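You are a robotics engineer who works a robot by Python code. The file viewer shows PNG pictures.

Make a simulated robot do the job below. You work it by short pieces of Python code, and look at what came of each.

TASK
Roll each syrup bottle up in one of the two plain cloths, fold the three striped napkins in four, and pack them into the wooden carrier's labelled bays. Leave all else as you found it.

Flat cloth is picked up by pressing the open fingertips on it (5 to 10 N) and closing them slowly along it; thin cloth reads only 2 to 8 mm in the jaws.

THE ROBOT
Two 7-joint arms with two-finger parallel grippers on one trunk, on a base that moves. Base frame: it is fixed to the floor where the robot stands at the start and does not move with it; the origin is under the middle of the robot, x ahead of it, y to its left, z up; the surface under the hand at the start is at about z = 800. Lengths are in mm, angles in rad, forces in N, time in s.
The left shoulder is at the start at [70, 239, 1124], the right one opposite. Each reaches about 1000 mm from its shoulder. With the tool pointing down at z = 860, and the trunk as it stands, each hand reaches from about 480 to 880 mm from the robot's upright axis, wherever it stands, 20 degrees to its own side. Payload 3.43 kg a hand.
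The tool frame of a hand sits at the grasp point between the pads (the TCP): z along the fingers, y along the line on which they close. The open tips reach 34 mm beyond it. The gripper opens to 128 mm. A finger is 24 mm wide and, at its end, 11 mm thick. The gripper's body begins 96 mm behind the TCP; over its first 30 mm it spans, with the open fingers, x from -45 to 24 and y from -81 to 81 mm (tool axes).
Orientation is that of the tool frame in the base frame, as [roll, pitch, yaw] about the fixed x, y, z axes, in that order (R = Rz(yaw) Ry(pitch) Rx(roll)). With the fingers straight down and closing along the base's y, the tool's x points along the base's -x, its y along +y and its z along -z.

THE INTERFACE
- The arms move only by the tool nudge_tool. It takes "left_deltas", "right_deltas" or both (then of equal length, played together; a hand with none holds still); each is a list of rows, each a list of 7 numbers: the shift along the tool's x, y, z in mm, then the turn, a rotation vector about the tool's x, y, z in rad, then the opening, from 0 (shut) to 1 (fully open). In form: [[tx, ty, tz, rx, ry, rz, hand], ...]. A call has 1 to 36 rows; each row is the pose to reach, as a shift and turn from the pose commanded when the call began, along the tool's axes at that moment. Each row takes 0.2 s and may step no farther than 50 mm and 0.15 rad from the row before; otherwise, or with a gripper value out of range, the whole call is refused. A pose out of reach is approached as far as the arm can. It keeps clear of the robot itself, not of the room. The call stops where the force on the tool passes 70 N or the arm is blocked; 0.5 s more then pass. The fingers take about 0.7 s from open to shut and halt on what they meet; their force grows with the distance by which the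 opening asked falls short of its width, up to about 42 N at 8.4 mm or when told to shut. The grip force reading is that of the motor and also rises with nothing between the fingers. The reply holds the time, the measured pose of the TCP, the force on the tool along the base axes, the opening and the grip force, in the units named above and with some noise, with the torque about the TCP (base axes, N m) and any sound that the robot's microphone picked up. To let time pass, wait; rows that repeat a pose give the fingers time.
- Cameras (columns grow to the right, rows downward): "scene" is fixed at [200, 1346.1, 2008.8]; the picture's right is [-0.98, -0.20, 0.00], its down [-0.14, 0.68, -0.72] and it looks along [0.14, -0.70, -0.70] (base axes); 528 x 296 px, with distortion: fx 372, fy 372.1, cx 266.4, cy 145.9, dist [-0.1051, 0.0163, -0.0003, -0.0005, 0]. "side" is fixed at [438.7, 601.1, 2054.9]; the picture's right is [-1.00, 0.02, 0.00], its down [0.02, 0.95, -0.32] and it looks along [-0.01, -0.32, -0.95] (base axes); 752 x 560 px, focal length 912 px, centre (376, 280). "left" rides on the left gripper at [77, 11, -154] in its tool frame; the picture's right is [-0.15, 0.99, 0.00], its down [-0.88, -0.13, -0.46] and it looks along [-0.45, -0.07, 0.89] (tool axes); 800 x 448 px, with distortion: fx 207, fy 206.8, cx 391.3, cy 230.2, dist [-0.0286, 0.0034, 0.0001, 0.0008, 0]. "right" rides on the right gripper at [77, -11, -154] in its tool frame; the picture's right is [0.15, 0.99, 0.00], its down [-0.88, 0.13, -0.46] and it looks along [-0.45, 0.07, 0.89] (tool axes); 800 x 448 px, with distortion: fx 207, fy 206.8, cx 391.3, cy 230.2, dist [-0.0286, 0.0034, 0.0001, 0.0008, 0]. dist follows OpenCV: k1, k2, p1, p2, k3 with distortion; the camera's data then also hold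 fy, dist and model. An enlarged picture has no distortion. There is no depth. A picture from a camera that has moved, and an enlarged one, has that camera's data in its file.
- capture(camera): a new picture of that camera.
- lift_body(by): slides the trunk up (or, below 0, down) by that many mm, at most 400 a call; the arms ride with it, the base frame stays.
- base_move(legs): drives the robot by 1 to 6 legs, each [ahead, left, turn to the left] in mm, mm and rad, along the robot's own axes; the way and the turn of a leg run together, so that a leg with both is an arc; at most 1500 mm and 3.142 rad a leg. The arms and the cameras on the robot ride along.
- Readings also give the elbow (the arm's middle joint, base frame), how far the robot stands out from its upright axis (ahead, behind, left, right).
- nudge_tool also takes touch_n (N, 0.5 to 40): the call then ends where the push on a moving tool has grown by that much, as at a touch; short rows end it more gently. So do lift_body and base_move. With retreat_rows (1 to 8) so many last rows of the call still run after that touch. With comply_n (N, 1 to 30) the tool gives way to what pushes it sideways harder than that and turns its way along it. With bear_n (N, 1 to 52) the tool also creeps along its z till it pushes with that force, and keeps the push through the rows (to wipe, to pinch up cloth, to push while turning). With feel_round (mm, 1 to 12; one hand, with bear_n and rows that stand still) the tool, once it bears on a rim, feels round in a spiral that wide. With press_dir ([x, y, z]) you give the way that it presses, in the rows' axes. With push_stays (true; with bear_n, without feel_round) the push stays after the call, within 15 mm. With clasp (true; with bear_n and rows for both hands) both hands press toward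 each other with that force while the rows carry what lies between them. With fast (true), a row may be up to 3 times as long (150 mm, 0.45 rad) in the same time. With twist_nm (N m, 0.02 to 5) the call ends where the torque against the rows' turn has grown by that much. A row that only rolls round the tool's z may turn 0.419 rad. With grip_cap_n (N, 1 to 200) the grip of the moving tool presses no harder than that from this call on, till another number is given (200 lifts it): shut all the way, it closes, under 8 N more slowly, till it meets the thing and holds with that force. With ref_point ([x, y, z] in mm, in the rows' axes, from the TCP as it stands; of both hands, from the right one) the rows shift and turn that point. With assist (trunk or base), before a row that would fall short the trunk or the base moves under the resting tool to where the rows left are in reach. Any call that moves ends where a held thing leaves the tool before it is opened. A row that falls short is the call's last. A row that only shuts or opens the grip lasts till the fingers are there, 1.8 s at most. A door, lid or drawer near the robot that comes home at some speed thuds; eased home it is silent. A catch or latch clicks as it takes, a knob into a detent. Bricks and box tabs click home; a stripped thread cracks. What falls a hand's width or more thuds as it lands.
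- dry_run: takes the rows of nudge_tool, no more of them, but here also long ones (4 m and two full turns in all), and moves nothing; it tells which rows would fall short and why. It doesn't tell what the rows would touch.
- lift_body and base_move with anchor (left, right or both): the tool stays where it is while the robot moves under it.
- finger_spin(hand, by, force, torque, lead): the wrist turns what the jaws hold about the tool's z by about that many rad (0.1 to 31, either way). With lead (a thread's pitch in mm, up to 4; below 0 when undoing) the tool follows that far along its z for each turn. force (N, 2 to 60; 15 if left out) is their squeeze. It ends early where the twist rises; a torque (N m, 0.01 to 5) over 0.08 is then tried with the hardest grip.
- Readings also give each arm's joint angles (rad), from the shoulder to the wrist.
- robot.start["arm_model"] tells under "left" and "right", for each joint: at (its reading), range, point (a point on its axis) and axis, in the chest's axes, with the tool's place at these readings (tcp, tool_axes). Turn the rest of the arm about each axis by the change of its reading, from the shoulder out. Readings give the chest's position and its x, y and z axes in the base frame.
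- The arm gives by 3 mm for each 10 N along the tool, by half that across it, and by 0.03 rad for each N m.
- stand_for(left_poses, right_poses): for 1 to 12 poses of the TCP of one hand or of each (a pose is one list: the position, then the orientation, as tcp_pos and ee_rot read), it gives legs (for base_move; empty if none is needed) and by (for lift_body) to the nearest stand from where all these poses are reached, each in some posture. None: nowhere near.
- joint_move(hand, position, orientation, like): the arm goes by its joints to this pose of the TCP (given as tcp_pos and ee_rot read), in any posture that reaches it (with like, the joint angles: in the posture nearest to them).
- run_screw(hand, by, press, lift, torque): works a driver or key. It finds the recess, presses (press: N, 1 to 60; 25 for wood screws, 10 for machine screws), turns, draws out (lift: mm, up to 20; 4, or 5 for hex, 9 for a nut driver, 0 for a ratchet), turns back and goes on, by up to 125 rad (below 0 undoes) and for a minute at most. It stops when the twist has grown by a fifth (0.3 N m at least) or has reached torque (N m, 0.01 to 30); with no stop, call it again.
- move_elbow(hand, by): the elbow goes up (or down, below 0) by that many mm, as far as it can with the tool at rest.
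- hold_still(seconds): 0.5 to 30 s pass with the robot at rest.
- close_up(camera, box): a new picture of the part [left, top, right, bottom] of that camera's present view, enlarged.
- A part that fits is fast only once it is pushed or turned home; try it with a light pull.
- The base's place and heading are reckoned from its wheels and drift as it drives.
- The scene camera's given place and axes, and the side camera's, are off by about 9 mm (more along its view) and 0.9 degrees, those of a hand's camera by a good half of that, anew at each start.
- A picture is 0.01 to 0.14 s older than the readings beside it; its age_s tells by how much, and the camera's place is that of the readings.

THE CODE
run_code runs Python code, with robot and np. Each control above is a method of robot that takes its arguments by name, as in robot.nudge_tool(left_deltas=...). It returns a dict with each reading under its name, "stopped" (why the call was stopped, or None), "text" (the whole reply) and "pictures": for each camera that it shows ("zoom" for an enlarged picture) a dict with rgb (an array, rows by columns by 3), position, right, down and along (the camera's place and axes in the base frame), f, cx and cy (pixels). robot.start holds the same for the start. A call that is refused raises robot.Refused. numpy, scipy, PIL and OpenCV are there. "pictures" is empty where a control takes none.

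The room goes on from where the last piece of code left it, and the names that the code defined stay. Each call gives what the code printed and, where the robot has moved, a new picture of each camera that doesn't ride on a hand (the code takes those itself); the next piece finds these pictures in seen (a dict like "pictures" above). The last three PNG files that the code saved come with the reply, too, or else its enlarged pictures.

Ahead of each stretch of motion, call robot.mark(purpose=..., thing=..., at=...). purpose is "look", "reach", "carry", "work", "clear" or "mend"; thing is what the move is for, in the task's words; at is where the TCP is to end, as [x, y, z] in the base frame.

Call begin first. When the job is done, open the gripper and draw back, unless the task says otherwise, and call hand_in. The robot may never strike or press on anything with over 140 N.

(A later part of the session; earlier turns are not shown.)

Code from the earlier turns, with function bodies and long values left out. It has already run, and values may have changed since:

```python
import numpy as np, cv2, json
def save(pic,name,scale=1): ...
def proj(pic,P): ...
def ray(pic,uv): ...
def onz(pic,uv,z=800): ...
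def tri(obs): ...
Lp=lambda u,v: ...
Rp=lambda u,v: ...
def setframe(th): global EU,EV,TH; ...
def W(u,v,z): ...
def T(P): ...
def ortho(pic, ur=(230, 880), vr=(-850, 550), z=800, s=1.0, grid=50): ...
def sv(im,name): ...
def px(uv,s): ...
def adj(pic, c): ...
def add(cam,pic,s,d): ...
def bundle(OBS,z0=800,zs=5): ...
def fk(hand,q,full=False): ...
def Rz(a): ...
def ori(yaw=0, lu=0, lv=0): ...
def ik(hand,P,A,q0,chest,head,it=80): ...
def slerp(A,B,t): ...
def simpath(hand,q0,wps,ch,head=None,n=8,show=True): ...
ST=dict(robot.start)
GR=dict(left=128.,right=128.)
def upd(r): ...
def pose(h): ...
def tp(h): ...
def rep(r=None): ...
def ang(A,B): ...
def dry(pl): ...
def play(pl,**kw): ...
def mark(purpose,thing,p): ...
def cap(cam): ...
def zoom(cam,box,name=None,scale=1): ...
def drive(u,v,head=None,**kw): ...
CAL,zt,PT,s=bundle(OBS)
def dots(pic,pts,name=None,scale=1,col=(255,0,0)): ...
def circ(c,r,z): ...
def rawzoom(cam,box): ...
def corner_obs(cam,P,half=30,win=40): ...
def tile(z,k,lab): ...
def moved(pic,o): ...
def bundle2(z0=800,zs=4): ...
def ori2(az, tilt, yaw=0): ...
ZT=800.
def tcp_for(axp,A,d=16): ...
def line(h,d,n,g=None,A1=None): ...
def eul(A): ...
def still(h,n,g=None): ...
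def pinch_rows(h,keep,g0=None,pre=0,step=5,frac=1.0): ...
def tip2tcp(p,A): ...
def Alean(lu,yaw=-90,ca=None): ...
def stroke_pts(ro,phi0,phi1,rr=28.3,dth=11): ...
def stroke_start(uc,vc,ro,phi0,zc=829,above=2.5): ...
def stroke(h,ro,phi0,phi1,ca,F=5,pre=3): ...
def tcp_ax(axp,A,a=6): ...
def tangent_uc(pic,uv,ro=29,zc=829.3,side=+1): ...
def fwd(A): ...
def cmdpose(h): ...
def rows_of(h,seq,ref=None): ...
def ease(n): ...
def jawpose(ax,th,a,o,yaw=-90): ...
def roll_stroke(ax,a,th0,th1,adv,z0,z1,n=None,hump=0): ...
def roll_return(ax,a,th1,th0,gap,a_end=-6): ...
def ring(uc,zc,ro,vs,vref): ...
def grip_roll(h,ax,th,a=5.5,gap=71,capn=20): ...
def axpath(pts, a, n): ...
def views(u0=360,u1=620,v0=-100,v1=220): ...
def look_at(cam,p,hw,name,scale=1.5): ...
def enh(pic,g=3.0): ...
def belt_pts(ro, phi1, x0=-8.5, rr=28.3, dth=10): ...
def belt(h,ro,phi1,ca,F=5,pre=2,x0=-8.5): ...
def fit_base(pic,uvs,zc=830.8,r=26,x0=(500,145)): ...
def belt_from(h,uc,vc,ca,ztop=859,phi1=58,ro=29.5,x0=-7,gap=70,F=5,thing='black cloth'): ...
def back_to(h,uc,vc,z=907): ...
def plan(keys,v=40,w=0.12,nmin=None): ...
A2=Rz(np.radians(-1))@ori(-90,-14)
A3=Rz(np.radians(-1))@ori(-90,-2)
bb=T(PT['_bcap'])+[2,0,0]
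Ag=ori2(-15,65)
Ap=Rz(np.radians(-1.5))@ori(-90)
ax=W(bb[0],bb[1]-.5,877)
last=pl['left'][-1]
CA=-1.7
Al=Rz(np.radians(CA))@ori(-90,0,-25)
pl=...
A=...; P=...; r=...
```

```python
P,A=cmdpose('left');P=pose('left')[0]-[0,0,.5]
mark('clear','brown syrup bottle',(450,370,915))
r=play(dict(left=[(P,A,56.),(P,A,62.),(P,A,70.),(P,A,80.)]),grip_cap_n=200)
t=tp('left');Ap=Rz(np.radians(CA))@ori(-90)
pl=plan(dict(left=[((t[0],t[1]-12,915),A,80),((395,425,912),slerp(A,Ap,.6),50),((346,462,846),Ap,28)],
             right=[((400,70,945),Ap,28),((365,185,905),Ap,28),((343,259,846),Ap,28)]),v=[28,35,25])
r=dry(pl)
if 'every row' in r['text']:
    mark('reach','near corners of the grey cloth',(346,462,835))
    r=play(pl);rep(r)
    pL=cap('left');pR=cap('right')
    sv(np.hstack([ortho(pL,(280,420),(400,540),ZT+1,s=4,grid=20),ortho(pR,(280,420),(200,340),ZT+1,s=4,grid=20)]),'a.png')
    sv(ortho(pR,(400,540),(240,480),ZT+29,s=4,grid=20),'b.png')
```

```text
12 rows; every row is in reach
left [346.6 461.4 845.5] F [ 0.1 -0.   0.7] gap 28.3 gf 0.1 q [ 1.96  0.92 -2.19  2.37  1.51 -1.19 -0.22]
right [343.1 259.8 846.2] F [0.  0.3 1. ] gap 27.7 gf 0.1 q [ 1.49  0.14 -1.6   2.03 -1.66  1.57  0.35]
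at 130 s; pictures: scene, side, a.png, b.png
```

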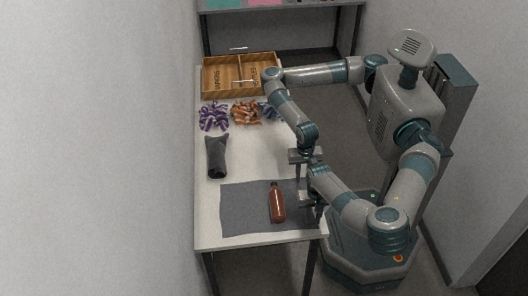

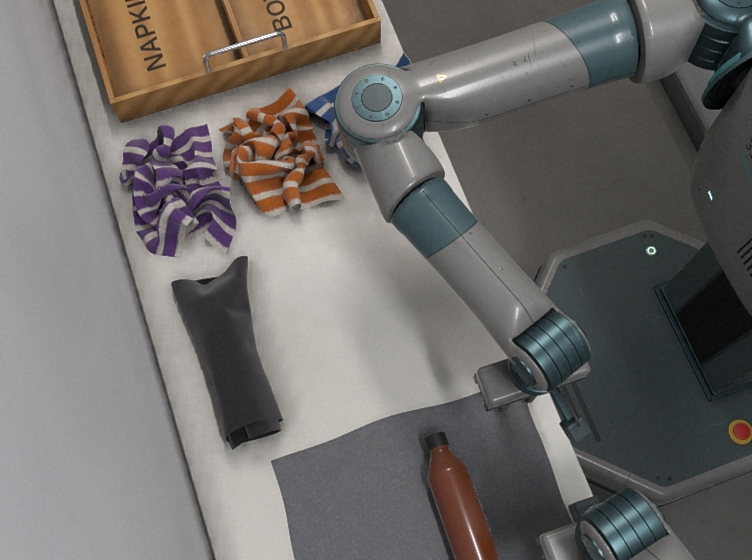

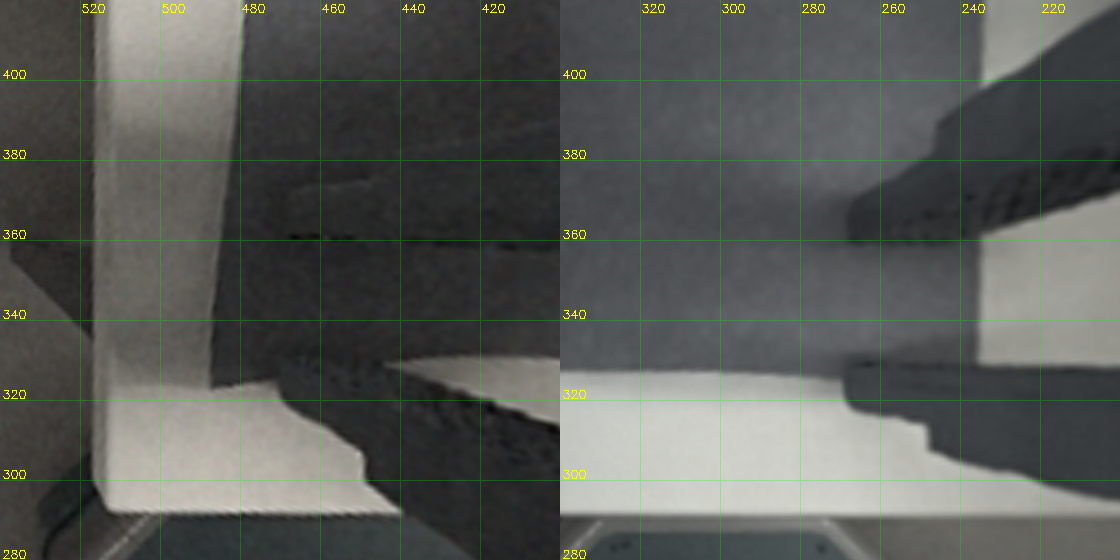

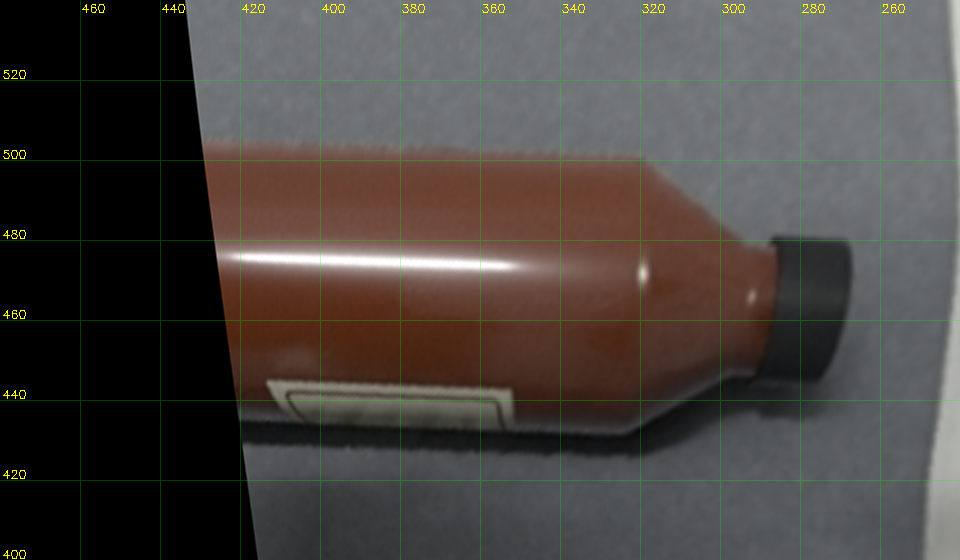

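```python
r=play(plan(dict(left=[((346.5,463,836),Ap,28)],right=[((345,259,836),Ap,28)]),v=8))
mark('work','grey cloth: pinch the near corners',(356,463,835))
r=upd(robot.nudge_tool(left_deltas=pinch_rows('left',(1,0,0),pre=4,frac=.7),right_deltas=pinch_rows('right',(1,0,0),pre=4,frac=.7),bear_n=7,grip_cap_n=200));GR.update(left=0,right=0);rep(r)
zl=zoom('left',[310,150,480,290]);zr=zoom('right',[310,150,480,290])
sv(np.hstack([zl['rgb'],zr['rgb']]).astype(np.uint8),'a.png')
sv(ortho(cap('right'),(300,540),(220,480),ZT+29,s=3,grid=20),'b.png')
```

```text
left [353.8 462.4 835.3] F [-1.5 -1.1  6.6] gap 2.2 gf 15.0 q [ 1.93  0.92 -2.2   2.34  1.5  -1.18 -0.23]
right [352.5 259.3 835.4] F [-1.3  2.3  7.1] gap 2.1 gf 41.8 q [ 1.47  0.15 -1.61  2.   -1.68  1.56  0.31]
at 133 s; pictures: scene, side, a.png, b.png
```

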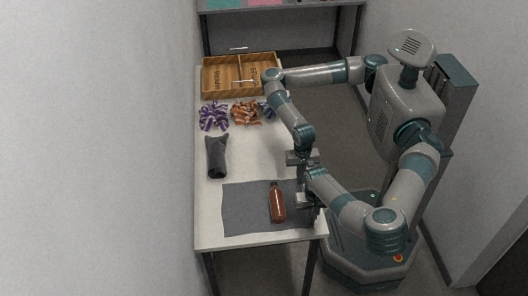

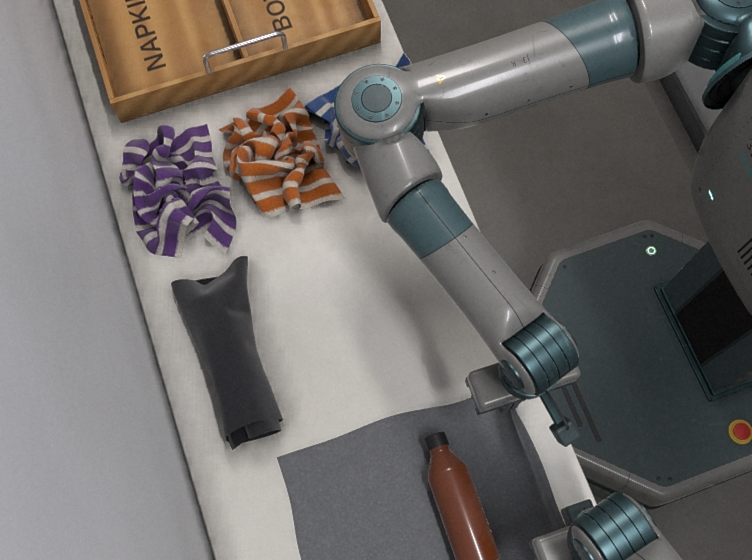

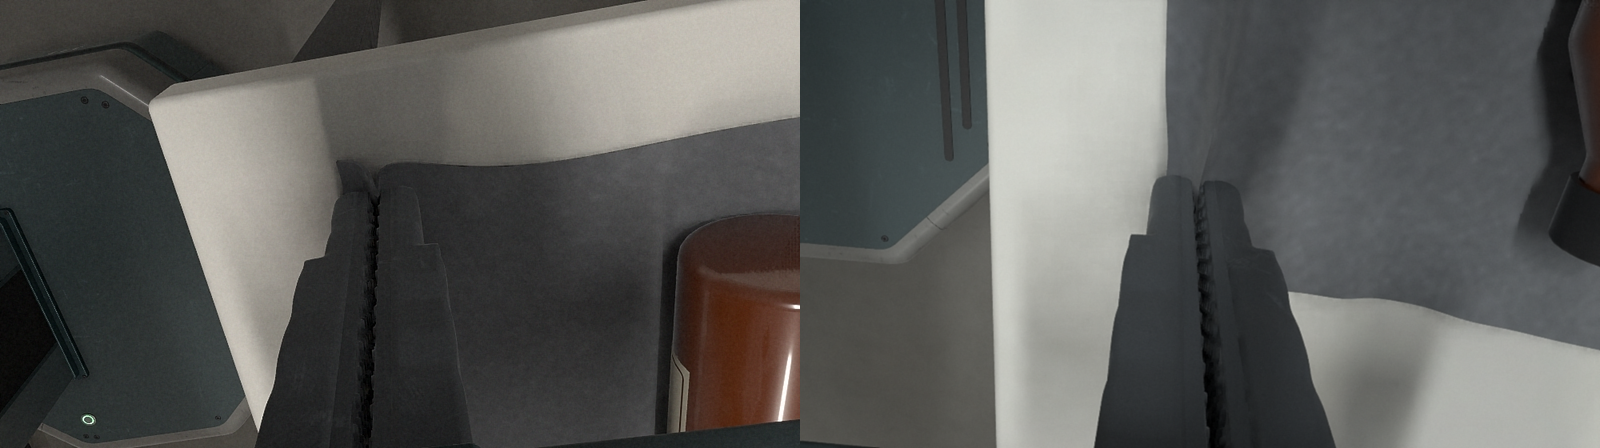

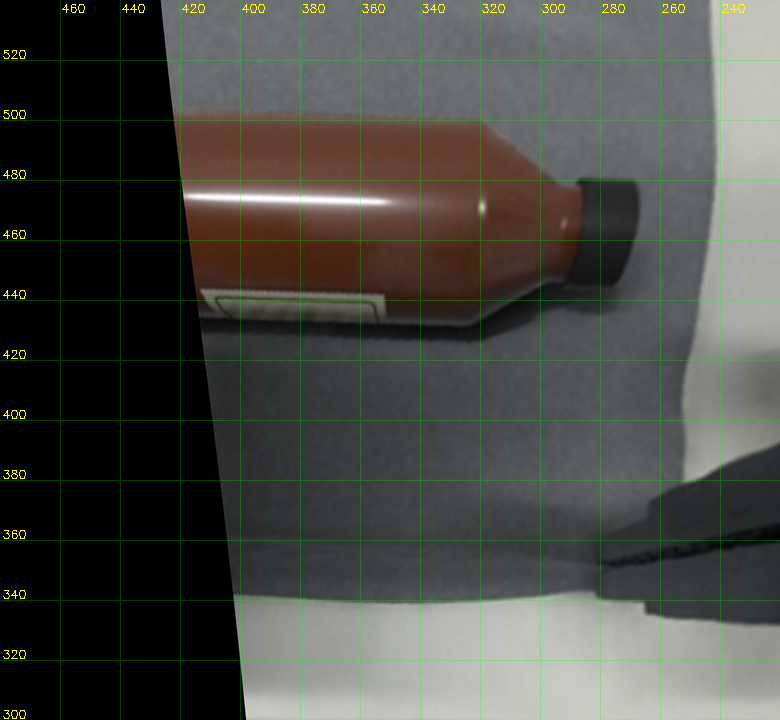

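```python
path=[(372,835,0),(405,864,3),(440,871,12),(472,866,22),(497,845,32)]
keys={h:[(tip2tcp((u+du,v0-0.03*(u-355),z),Alean(l)),Alean(l),0) for u,z,l in path] for h,v0,du in(('left',464,1.5),('right',259,-2))}
pl=plan(keys,v=[22,22,19,15,12]);r=dry(pl)
if 'every row' in r['text']:
    mark('work','grey cloth: lay its edge over the bottle',keys['left'][-1][0])
    r=play(pl);rep(r)
    zl=zoom('left',[250,130,520,330]);zr=zoom('right',[250,60,560,320])
    sv(np.hstack([zl['rgb'],zr['rgb']]).astype(np.uint8),'a.png')
    look_at('scene',(480,380,830),40,'b.png',2);
    sv(ortho(cap('right'),(400,560),(220,480),ZT+29,s=3,grid=20),'c.png')
```

```text
13 rows; every row is in reach
left [517.9 459.  874.8] F [ 0.4 -2.5  3. ] gap 2.2 gf 14.4 q [ 1.78  0.52 -2.1   1.29  2.2  -1.68 -0.98]
right [513.5 255.1 874.7] F [-0.3  2.8  1.4] gap 2.1 gf 41.7 q [ 1.49 -0.   -1.54  0.96 -1.18  1.84 -0.52]
at 136 s; pictures: scene, side, a.png, b.png, c.png
```

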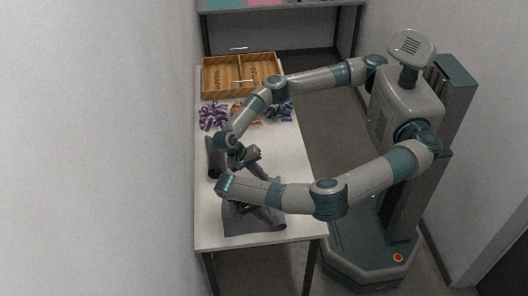

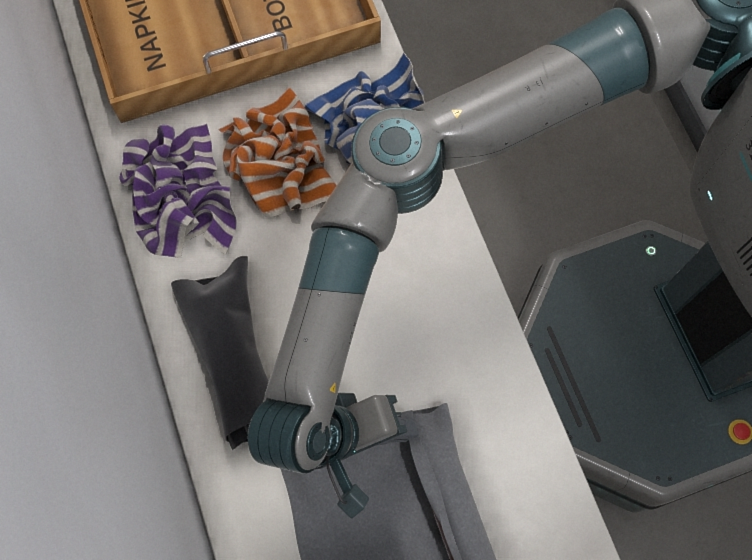

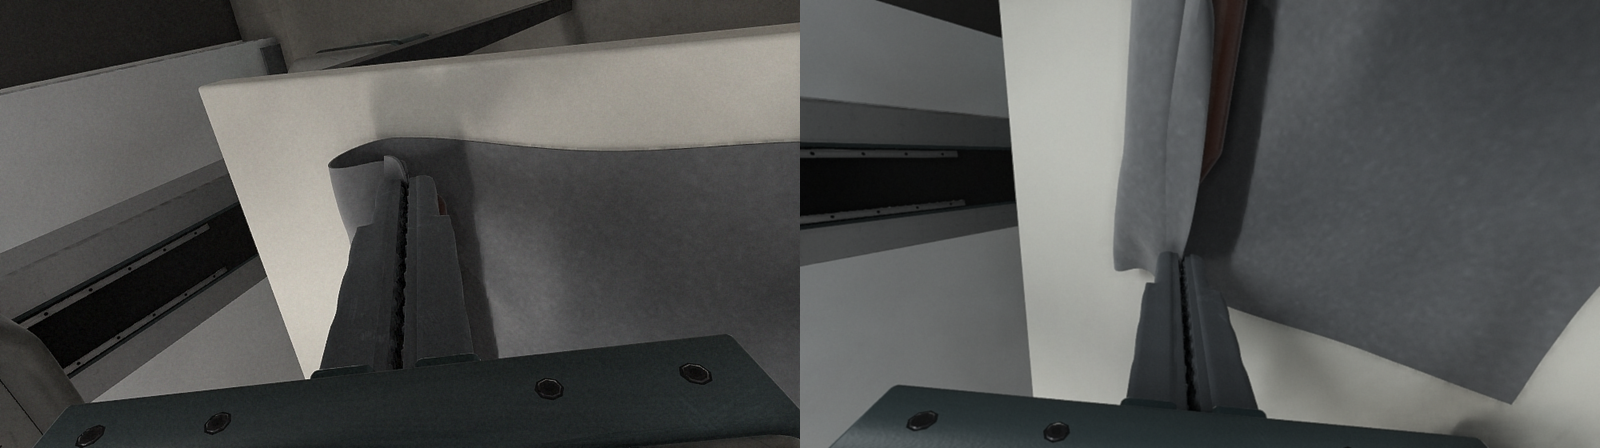

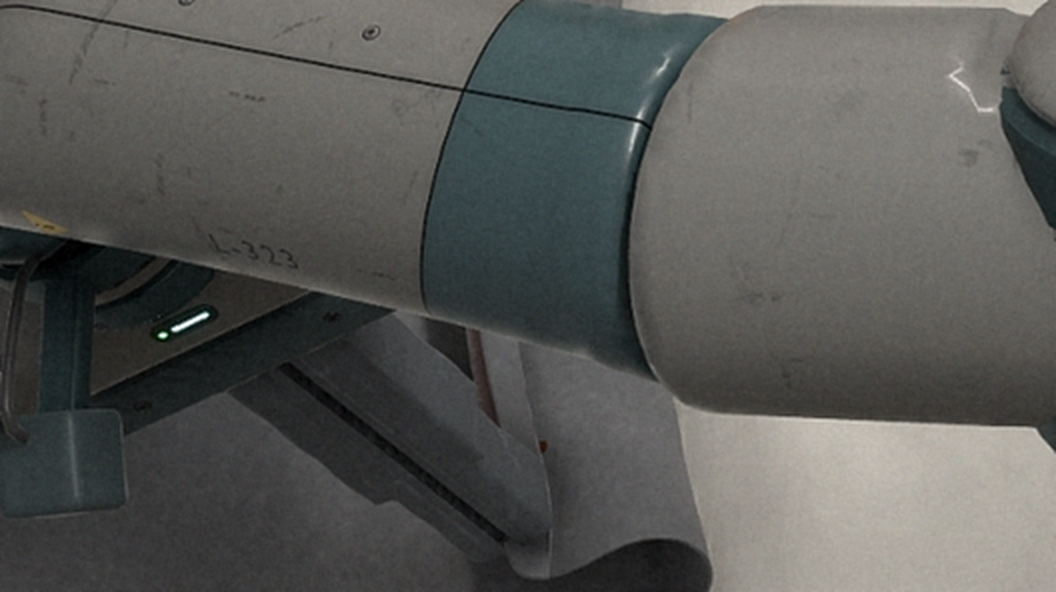

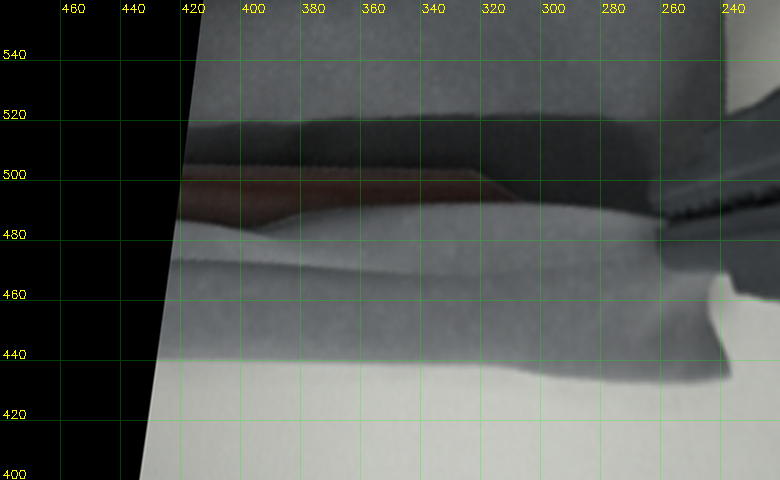

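```python
A32=Alean(32)
keys={h:[(tip2tcp((506+du,v0,838),A32),A32,0)] for h,v0,du in(('left',459.5,1.5),('right',255.5,-2))}
pl=plan(keys,v=8)
for h in pl:
    P,A,_=pl[h][-1];pl[h]+=[(P,A,16.),(P+fwd(A)*2,A,16.)]
mark('work','grey cloth: lay its edge over the bottle',keys['left'][-1][0])
r=play(pl);rep(r)
tl,tr=tp('left'),tp('right')
Ar=Rz(np.radians(CA))@ori(0)
keys=dict(left=[((tl[0]+18,tl[1]+3,tl[2]+42),Alean(26),22),((505,420,935),ori(-45,10),50),((470,382,915),Ar,70)],
          right=[((tr[0]+14,tr[1]-6,tr[2]+42),Alean(24),22),((490,150,965),ori(-90,5),28),((440,40,980),ori(-90),28)])
pl=plan(keys,v=[20,36,34]);r=dry(pl)
if 'every row' in r['text']:
    mark('clear','grey cloth edge',(470,382,915))
    r=play(pl);rep(r)
    zl=look_at('left',(485,370,830),170,None)
    sv(ortho(zl,(400,580),(200,520),857,s=3.5,grid=20),'a.png')
    look_at('scene',(490,380,830),40,'b.png',2);
    sv(ortho(cap('side'),(400,580),(200,520),ZT+29,s=3,grid=20),'c.png')
```

```text
left [526.7 459.5 865.8] F [0.  1.  0.7] gap 16.2 gf 0.1 q [ 1.75  0.5  -2.1   1.24  2.18 -1.69 -1.  ]
right [524.3 254.6 865.9] F [-0.4 -0.4  0.9] gap 16.1 gf 0.1 q [ 1.48 -0.04 -1.55  0.86 -1.2   1.86 -0.59]
18 rows; every row is in reach
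left [469.5 381.2 914.5] F [ 0.3 -0.1  0.4] gap 70.2 gf 0.0 q [ 2.07  0.6  -2.18  1.97  1.85 -1.14  1.15]
right [439.3  39.9 979.8] F [0.1 0.8 0.1] gap 26.1 gf 0.1 q [ 1.72  0.67 -1.48  2.03 -1.39  1.68 -0.19]
at 142 s; pictures: scene, side, a.png, b.png, c.png
```

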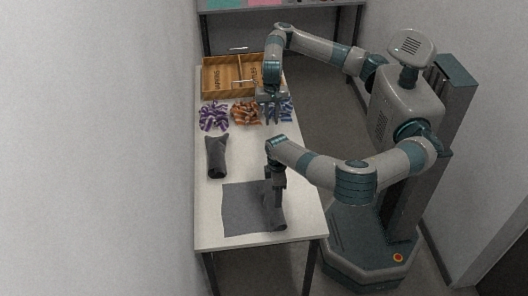

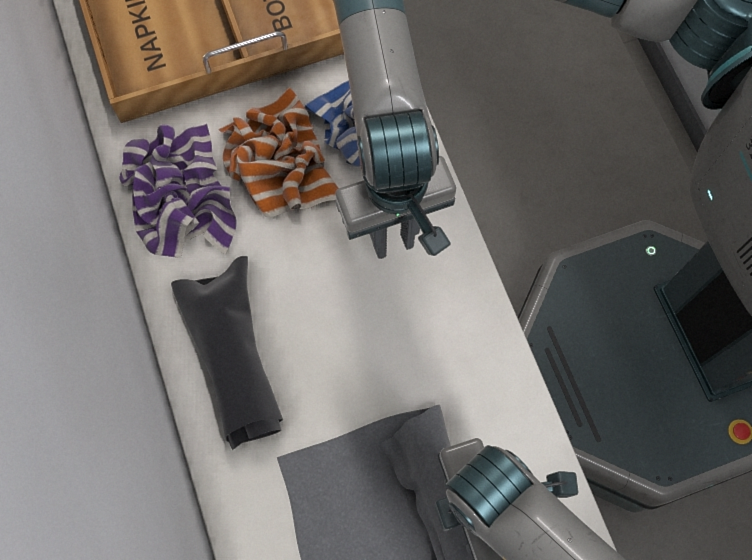

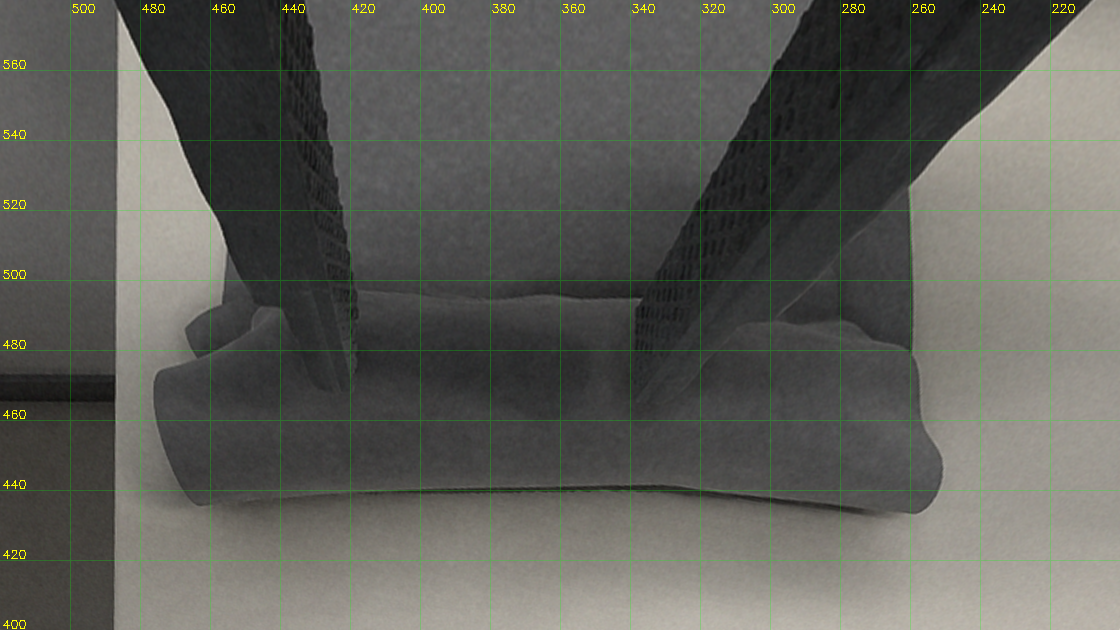

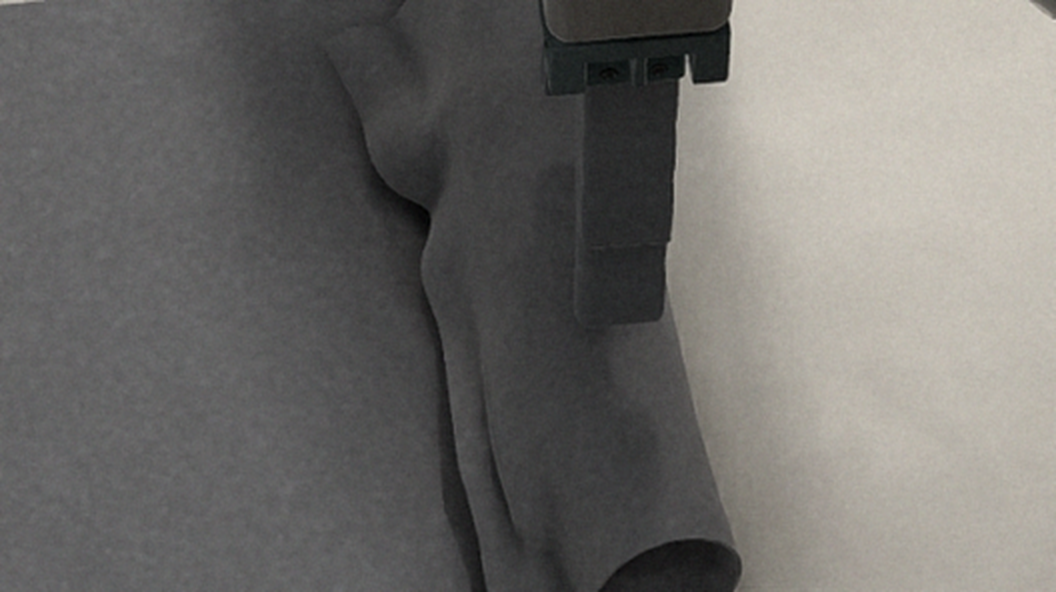

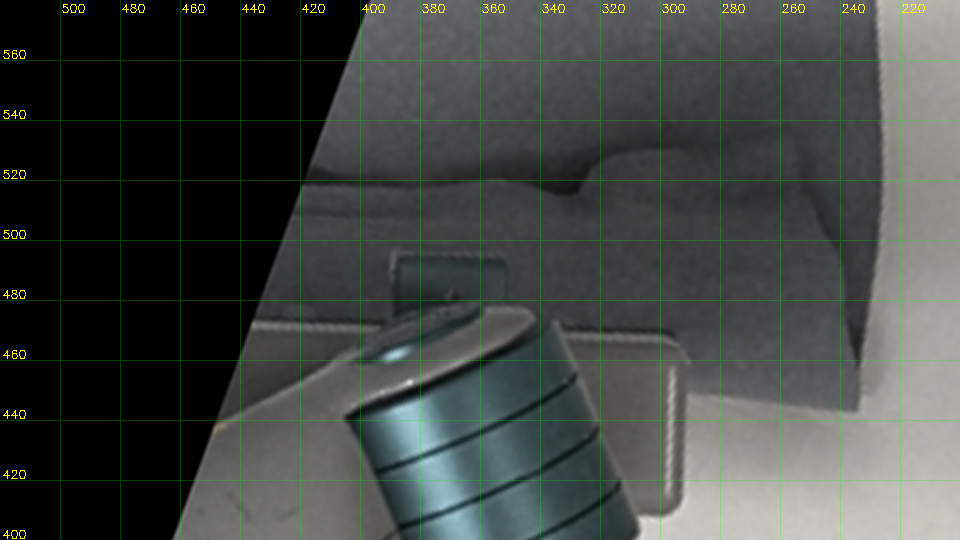

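```python
r,adv=belt_from('left',477,381,-1.5,ztop=857,phi1=55,ro=29,x0=-10,F=5.5,thing='grey cloth');rep(r)
def gviews(uc):
    zl=look_at('left',(uc,370,830),170,None)
    sv(ortho(zl,(uc-90,uc+90),(200,520),857,s=3.5,grid=20),'a.png')
    look_at('scene',(uc,400,830),40,'b.png',2)
    look_at('right',(uc,330,830),110,'c.png')
    print('cam',T(zl['position']))
gviews(525)
```

```text
advance 48.1 planned dz -12.4 got [ 93.4  -2.6 -15.9]
left [560.4 379.  878.1] F [ 0.6 -0.2 -0.1] gap 70.2 gf 0.1 q [ 1.92  0.51 -2.14  1.64  1.86 -1.18  0.96]
right [439.3  39.9 979.9] F [0.3 1.1 0. ] gap 26.1 gf 0.0 q [ 1.72  0.67 -1.48  2.03 -1.39  1.68 -0.19]
cam [ 475.92  396.03 1037.62]
at 147 s; pictures: scene, side, a.png, b.png, c.png
```

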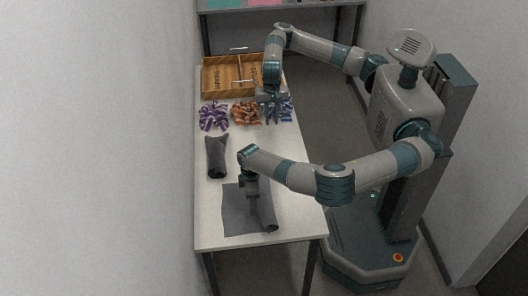

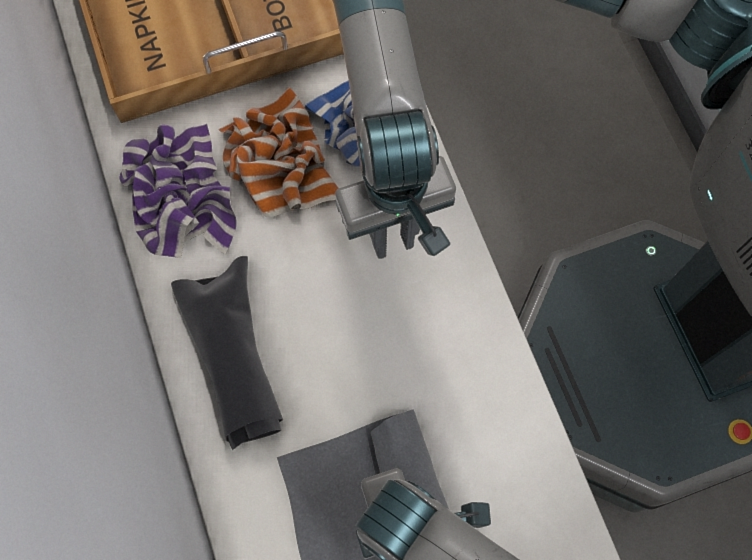

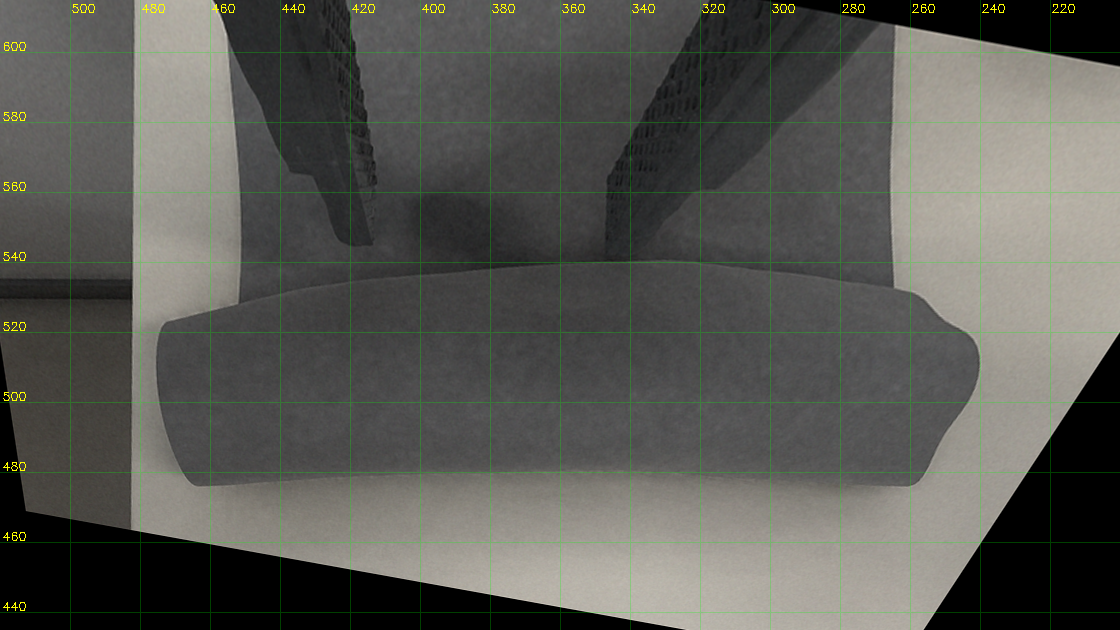

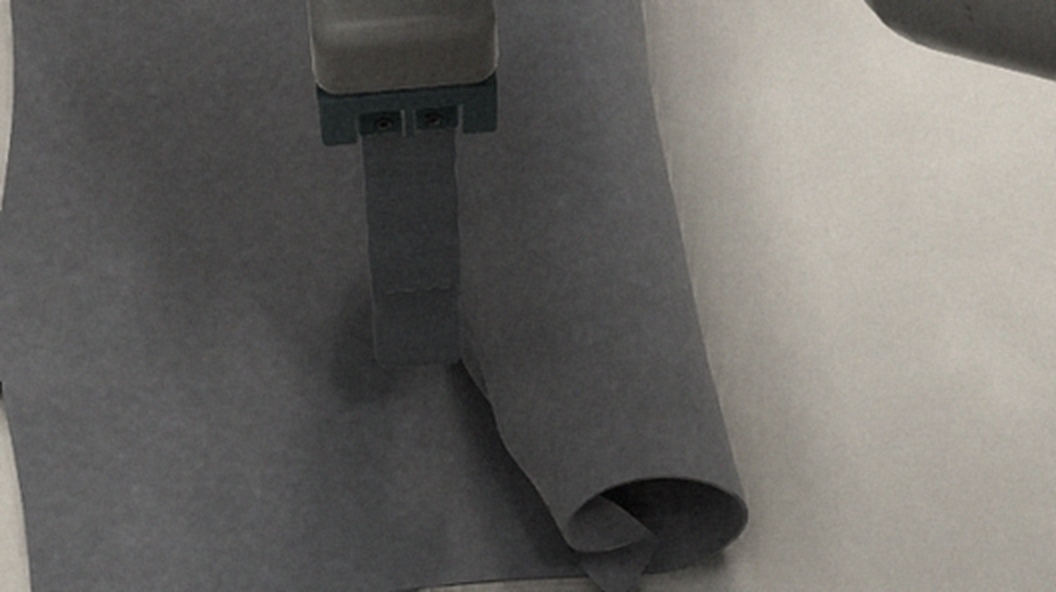

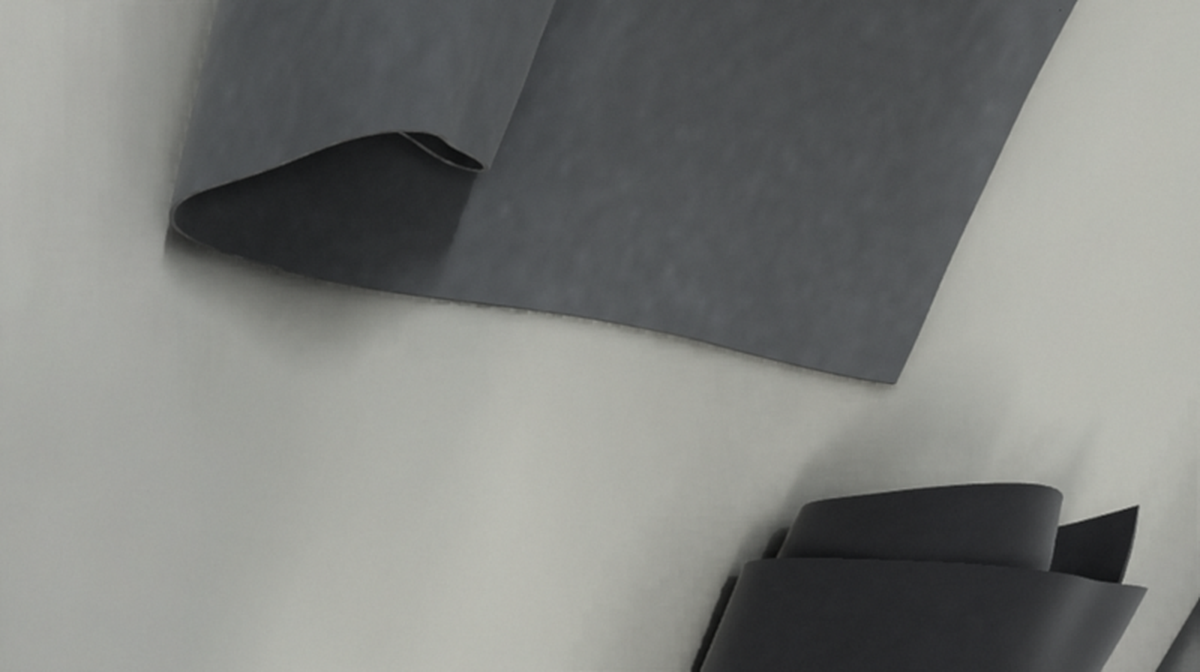

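```python
def again(h,uc,vc,ca,ztop,phi1=50,x0=-10,F=6,thing='grey cloth',ro=29.5):
    t=tp(h);Ar=Rz(np.radians(ca))@ori(0);z=ztop+34
    mark('reach',thing+' roll: next stroke',(uc+x0,vc,z))
    play(plan({h:[((t[0]+1,t[1],z+8),Ar,None),((uc+x0+4,vc,z+11),Ar,None),((uc+x0,vc,z+2.5),Ar,None)]},v=[15,26,9]))
    mark('work','roll the bottle up in the '+thing,(uc+x0+90,vc+90*np.sin(np.radians(ca)),z-11))
    return belt(h,ro,phi1,ca,F=F,pre=3,x0=x0)
r,adv=again('left',510,380,-1,857,phi1=52);rep(r)
gviews(560)
```

```text
advance 46.3 planned dz -11.3 got [ 91.   -1.8 -13.8]
left [591.  378.2 879.7] F [ 0.1 -0.1  0.3] gap 70.2 gf 0.0 q [ 1.88  0.48 -2.09  1.52  1.88 -1.22  0.89]
right [439.3  39.9 979.9] F [-0.1  0.4  0.6] gap 26.1 gf 0.1 q [ 1.72  0.67 -1.48  2.03 -1.39  1.68 -0.19]
cam [ 507.06  395.23 1039.41]
at 151 s; pictures: scene, side, a.png, b.png, c.png
```

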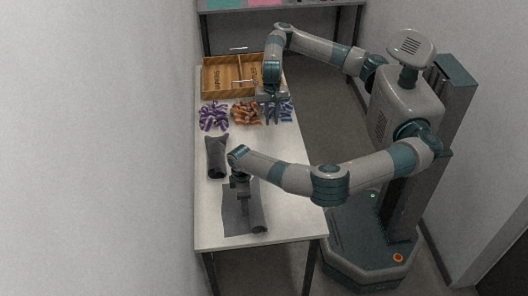

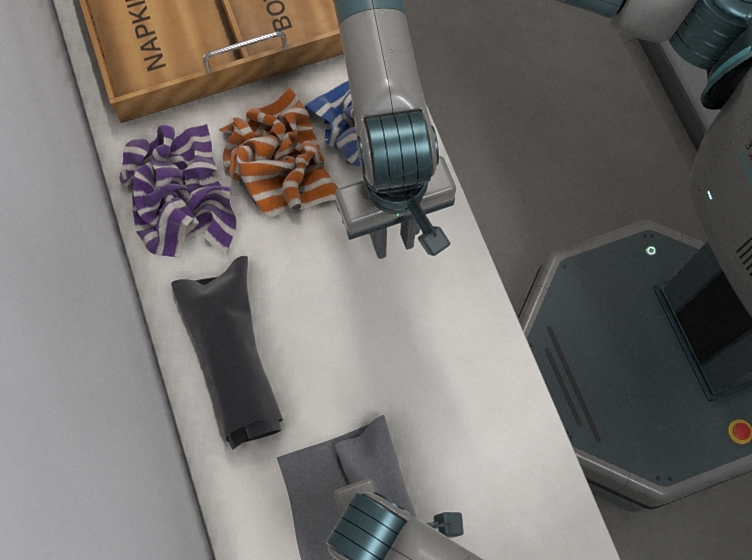

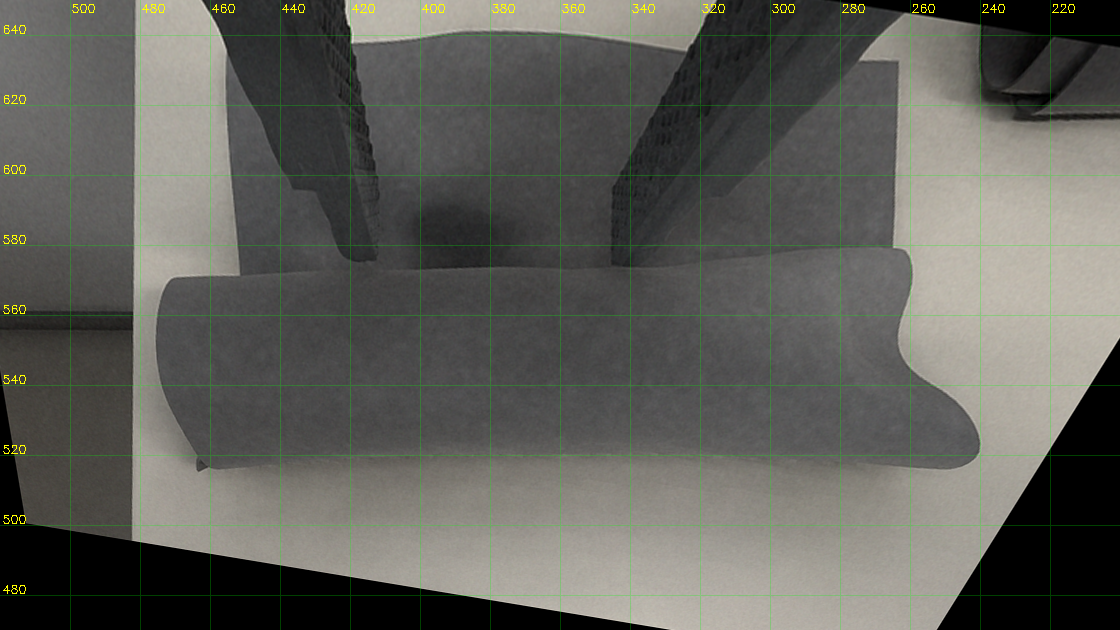

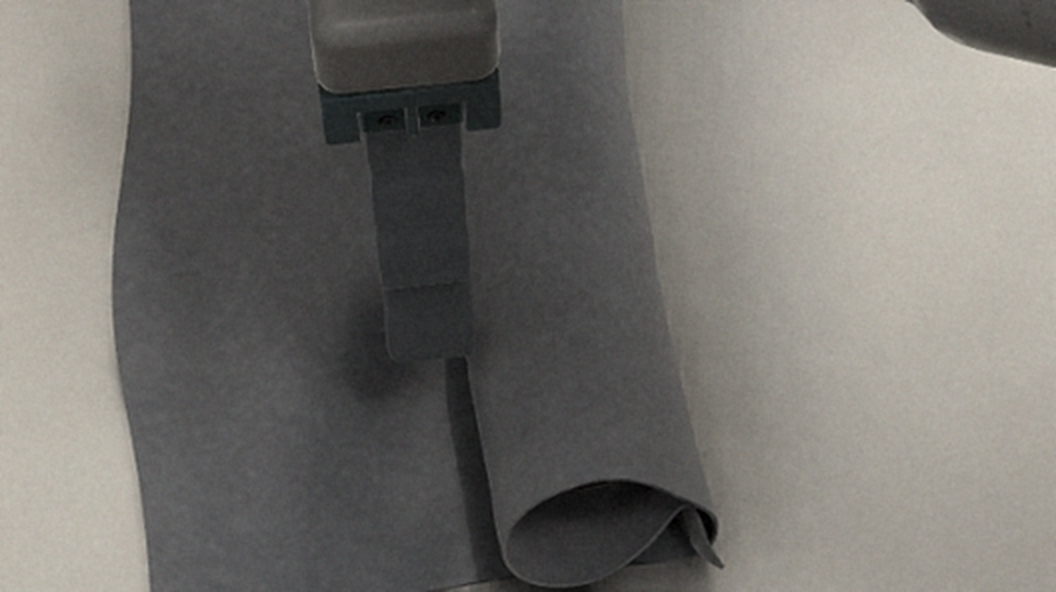

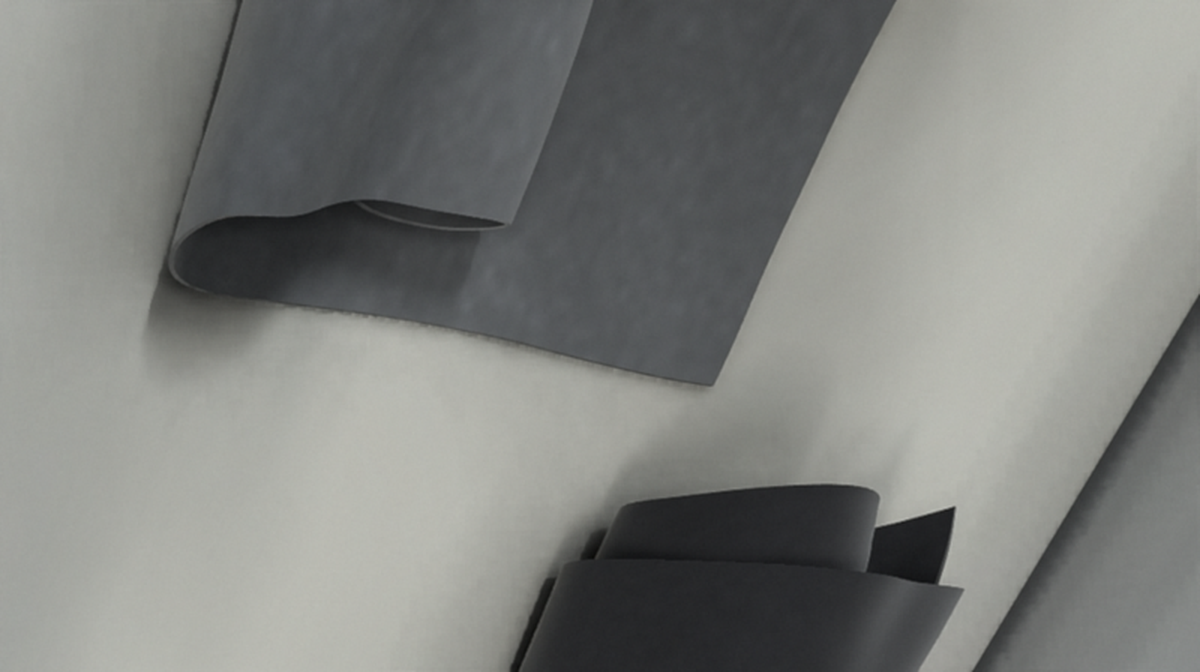

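```python
def rear_centre(cam,uguess,vs,ro=29.8,zc=830):
    pic=cap(cam);out=[]
    for v in vs:
        us=np.arange(uguess-70,uguess+5,.5);uv=proj(pic,np.array([W(u,v,zc) for u in us])).astype(np.float32)
        g=cv2.remap(pic['rgb'].astype(np.float32).mean(2),uv[None,:,0],uv[None,:,1],cv2.INTER_LINEAR)[0]
        d=np.convolve(np.diff(g),np.ones(5)/5,'same');i=np.argmin(d[3:-3])+3
        out.append(float(tangent_uc(pic,uv[i],ro,zc,side=-1)[0]))
    return out
r,adv=again('left',551,379,0,859);rep(r)
m=rear_centre('left',595,(410,380,350));print(m)
if max(m)-min(m)<6 and 575<np.mean(m)<625:
    r,adv=again('left',np.mean(m),379,0,860);rep(r)
    m=rear_centre('left',np.mean(m)+45,(410,380,350));print(m)
gviews(int(np.mean(m)))
```

```text
advance 45.3 planned dz -10.5 got [ 89.4  -0.7 -15.1]
left [629.9 378.4 880.6] F [ 0.5 -0.9 -0.4] gap 70.2 gf 0.1 q [ 1.83  0.43 -2.05  1.34  1.89 -1.28  0.81]
right [439.3  39.9 979.9] F [-0.3  0.2  0.7] gap 26.1 gf 0.1 q [ 1.73  0.67 -1.5   2.03 -1.38  1.67 -0.19]
[584.8, 589.4, 591.4]
cam [ 545.47  392.51 1040.24]
at 156 s; pictures: scene, side, a.png, b.png, c.png
```

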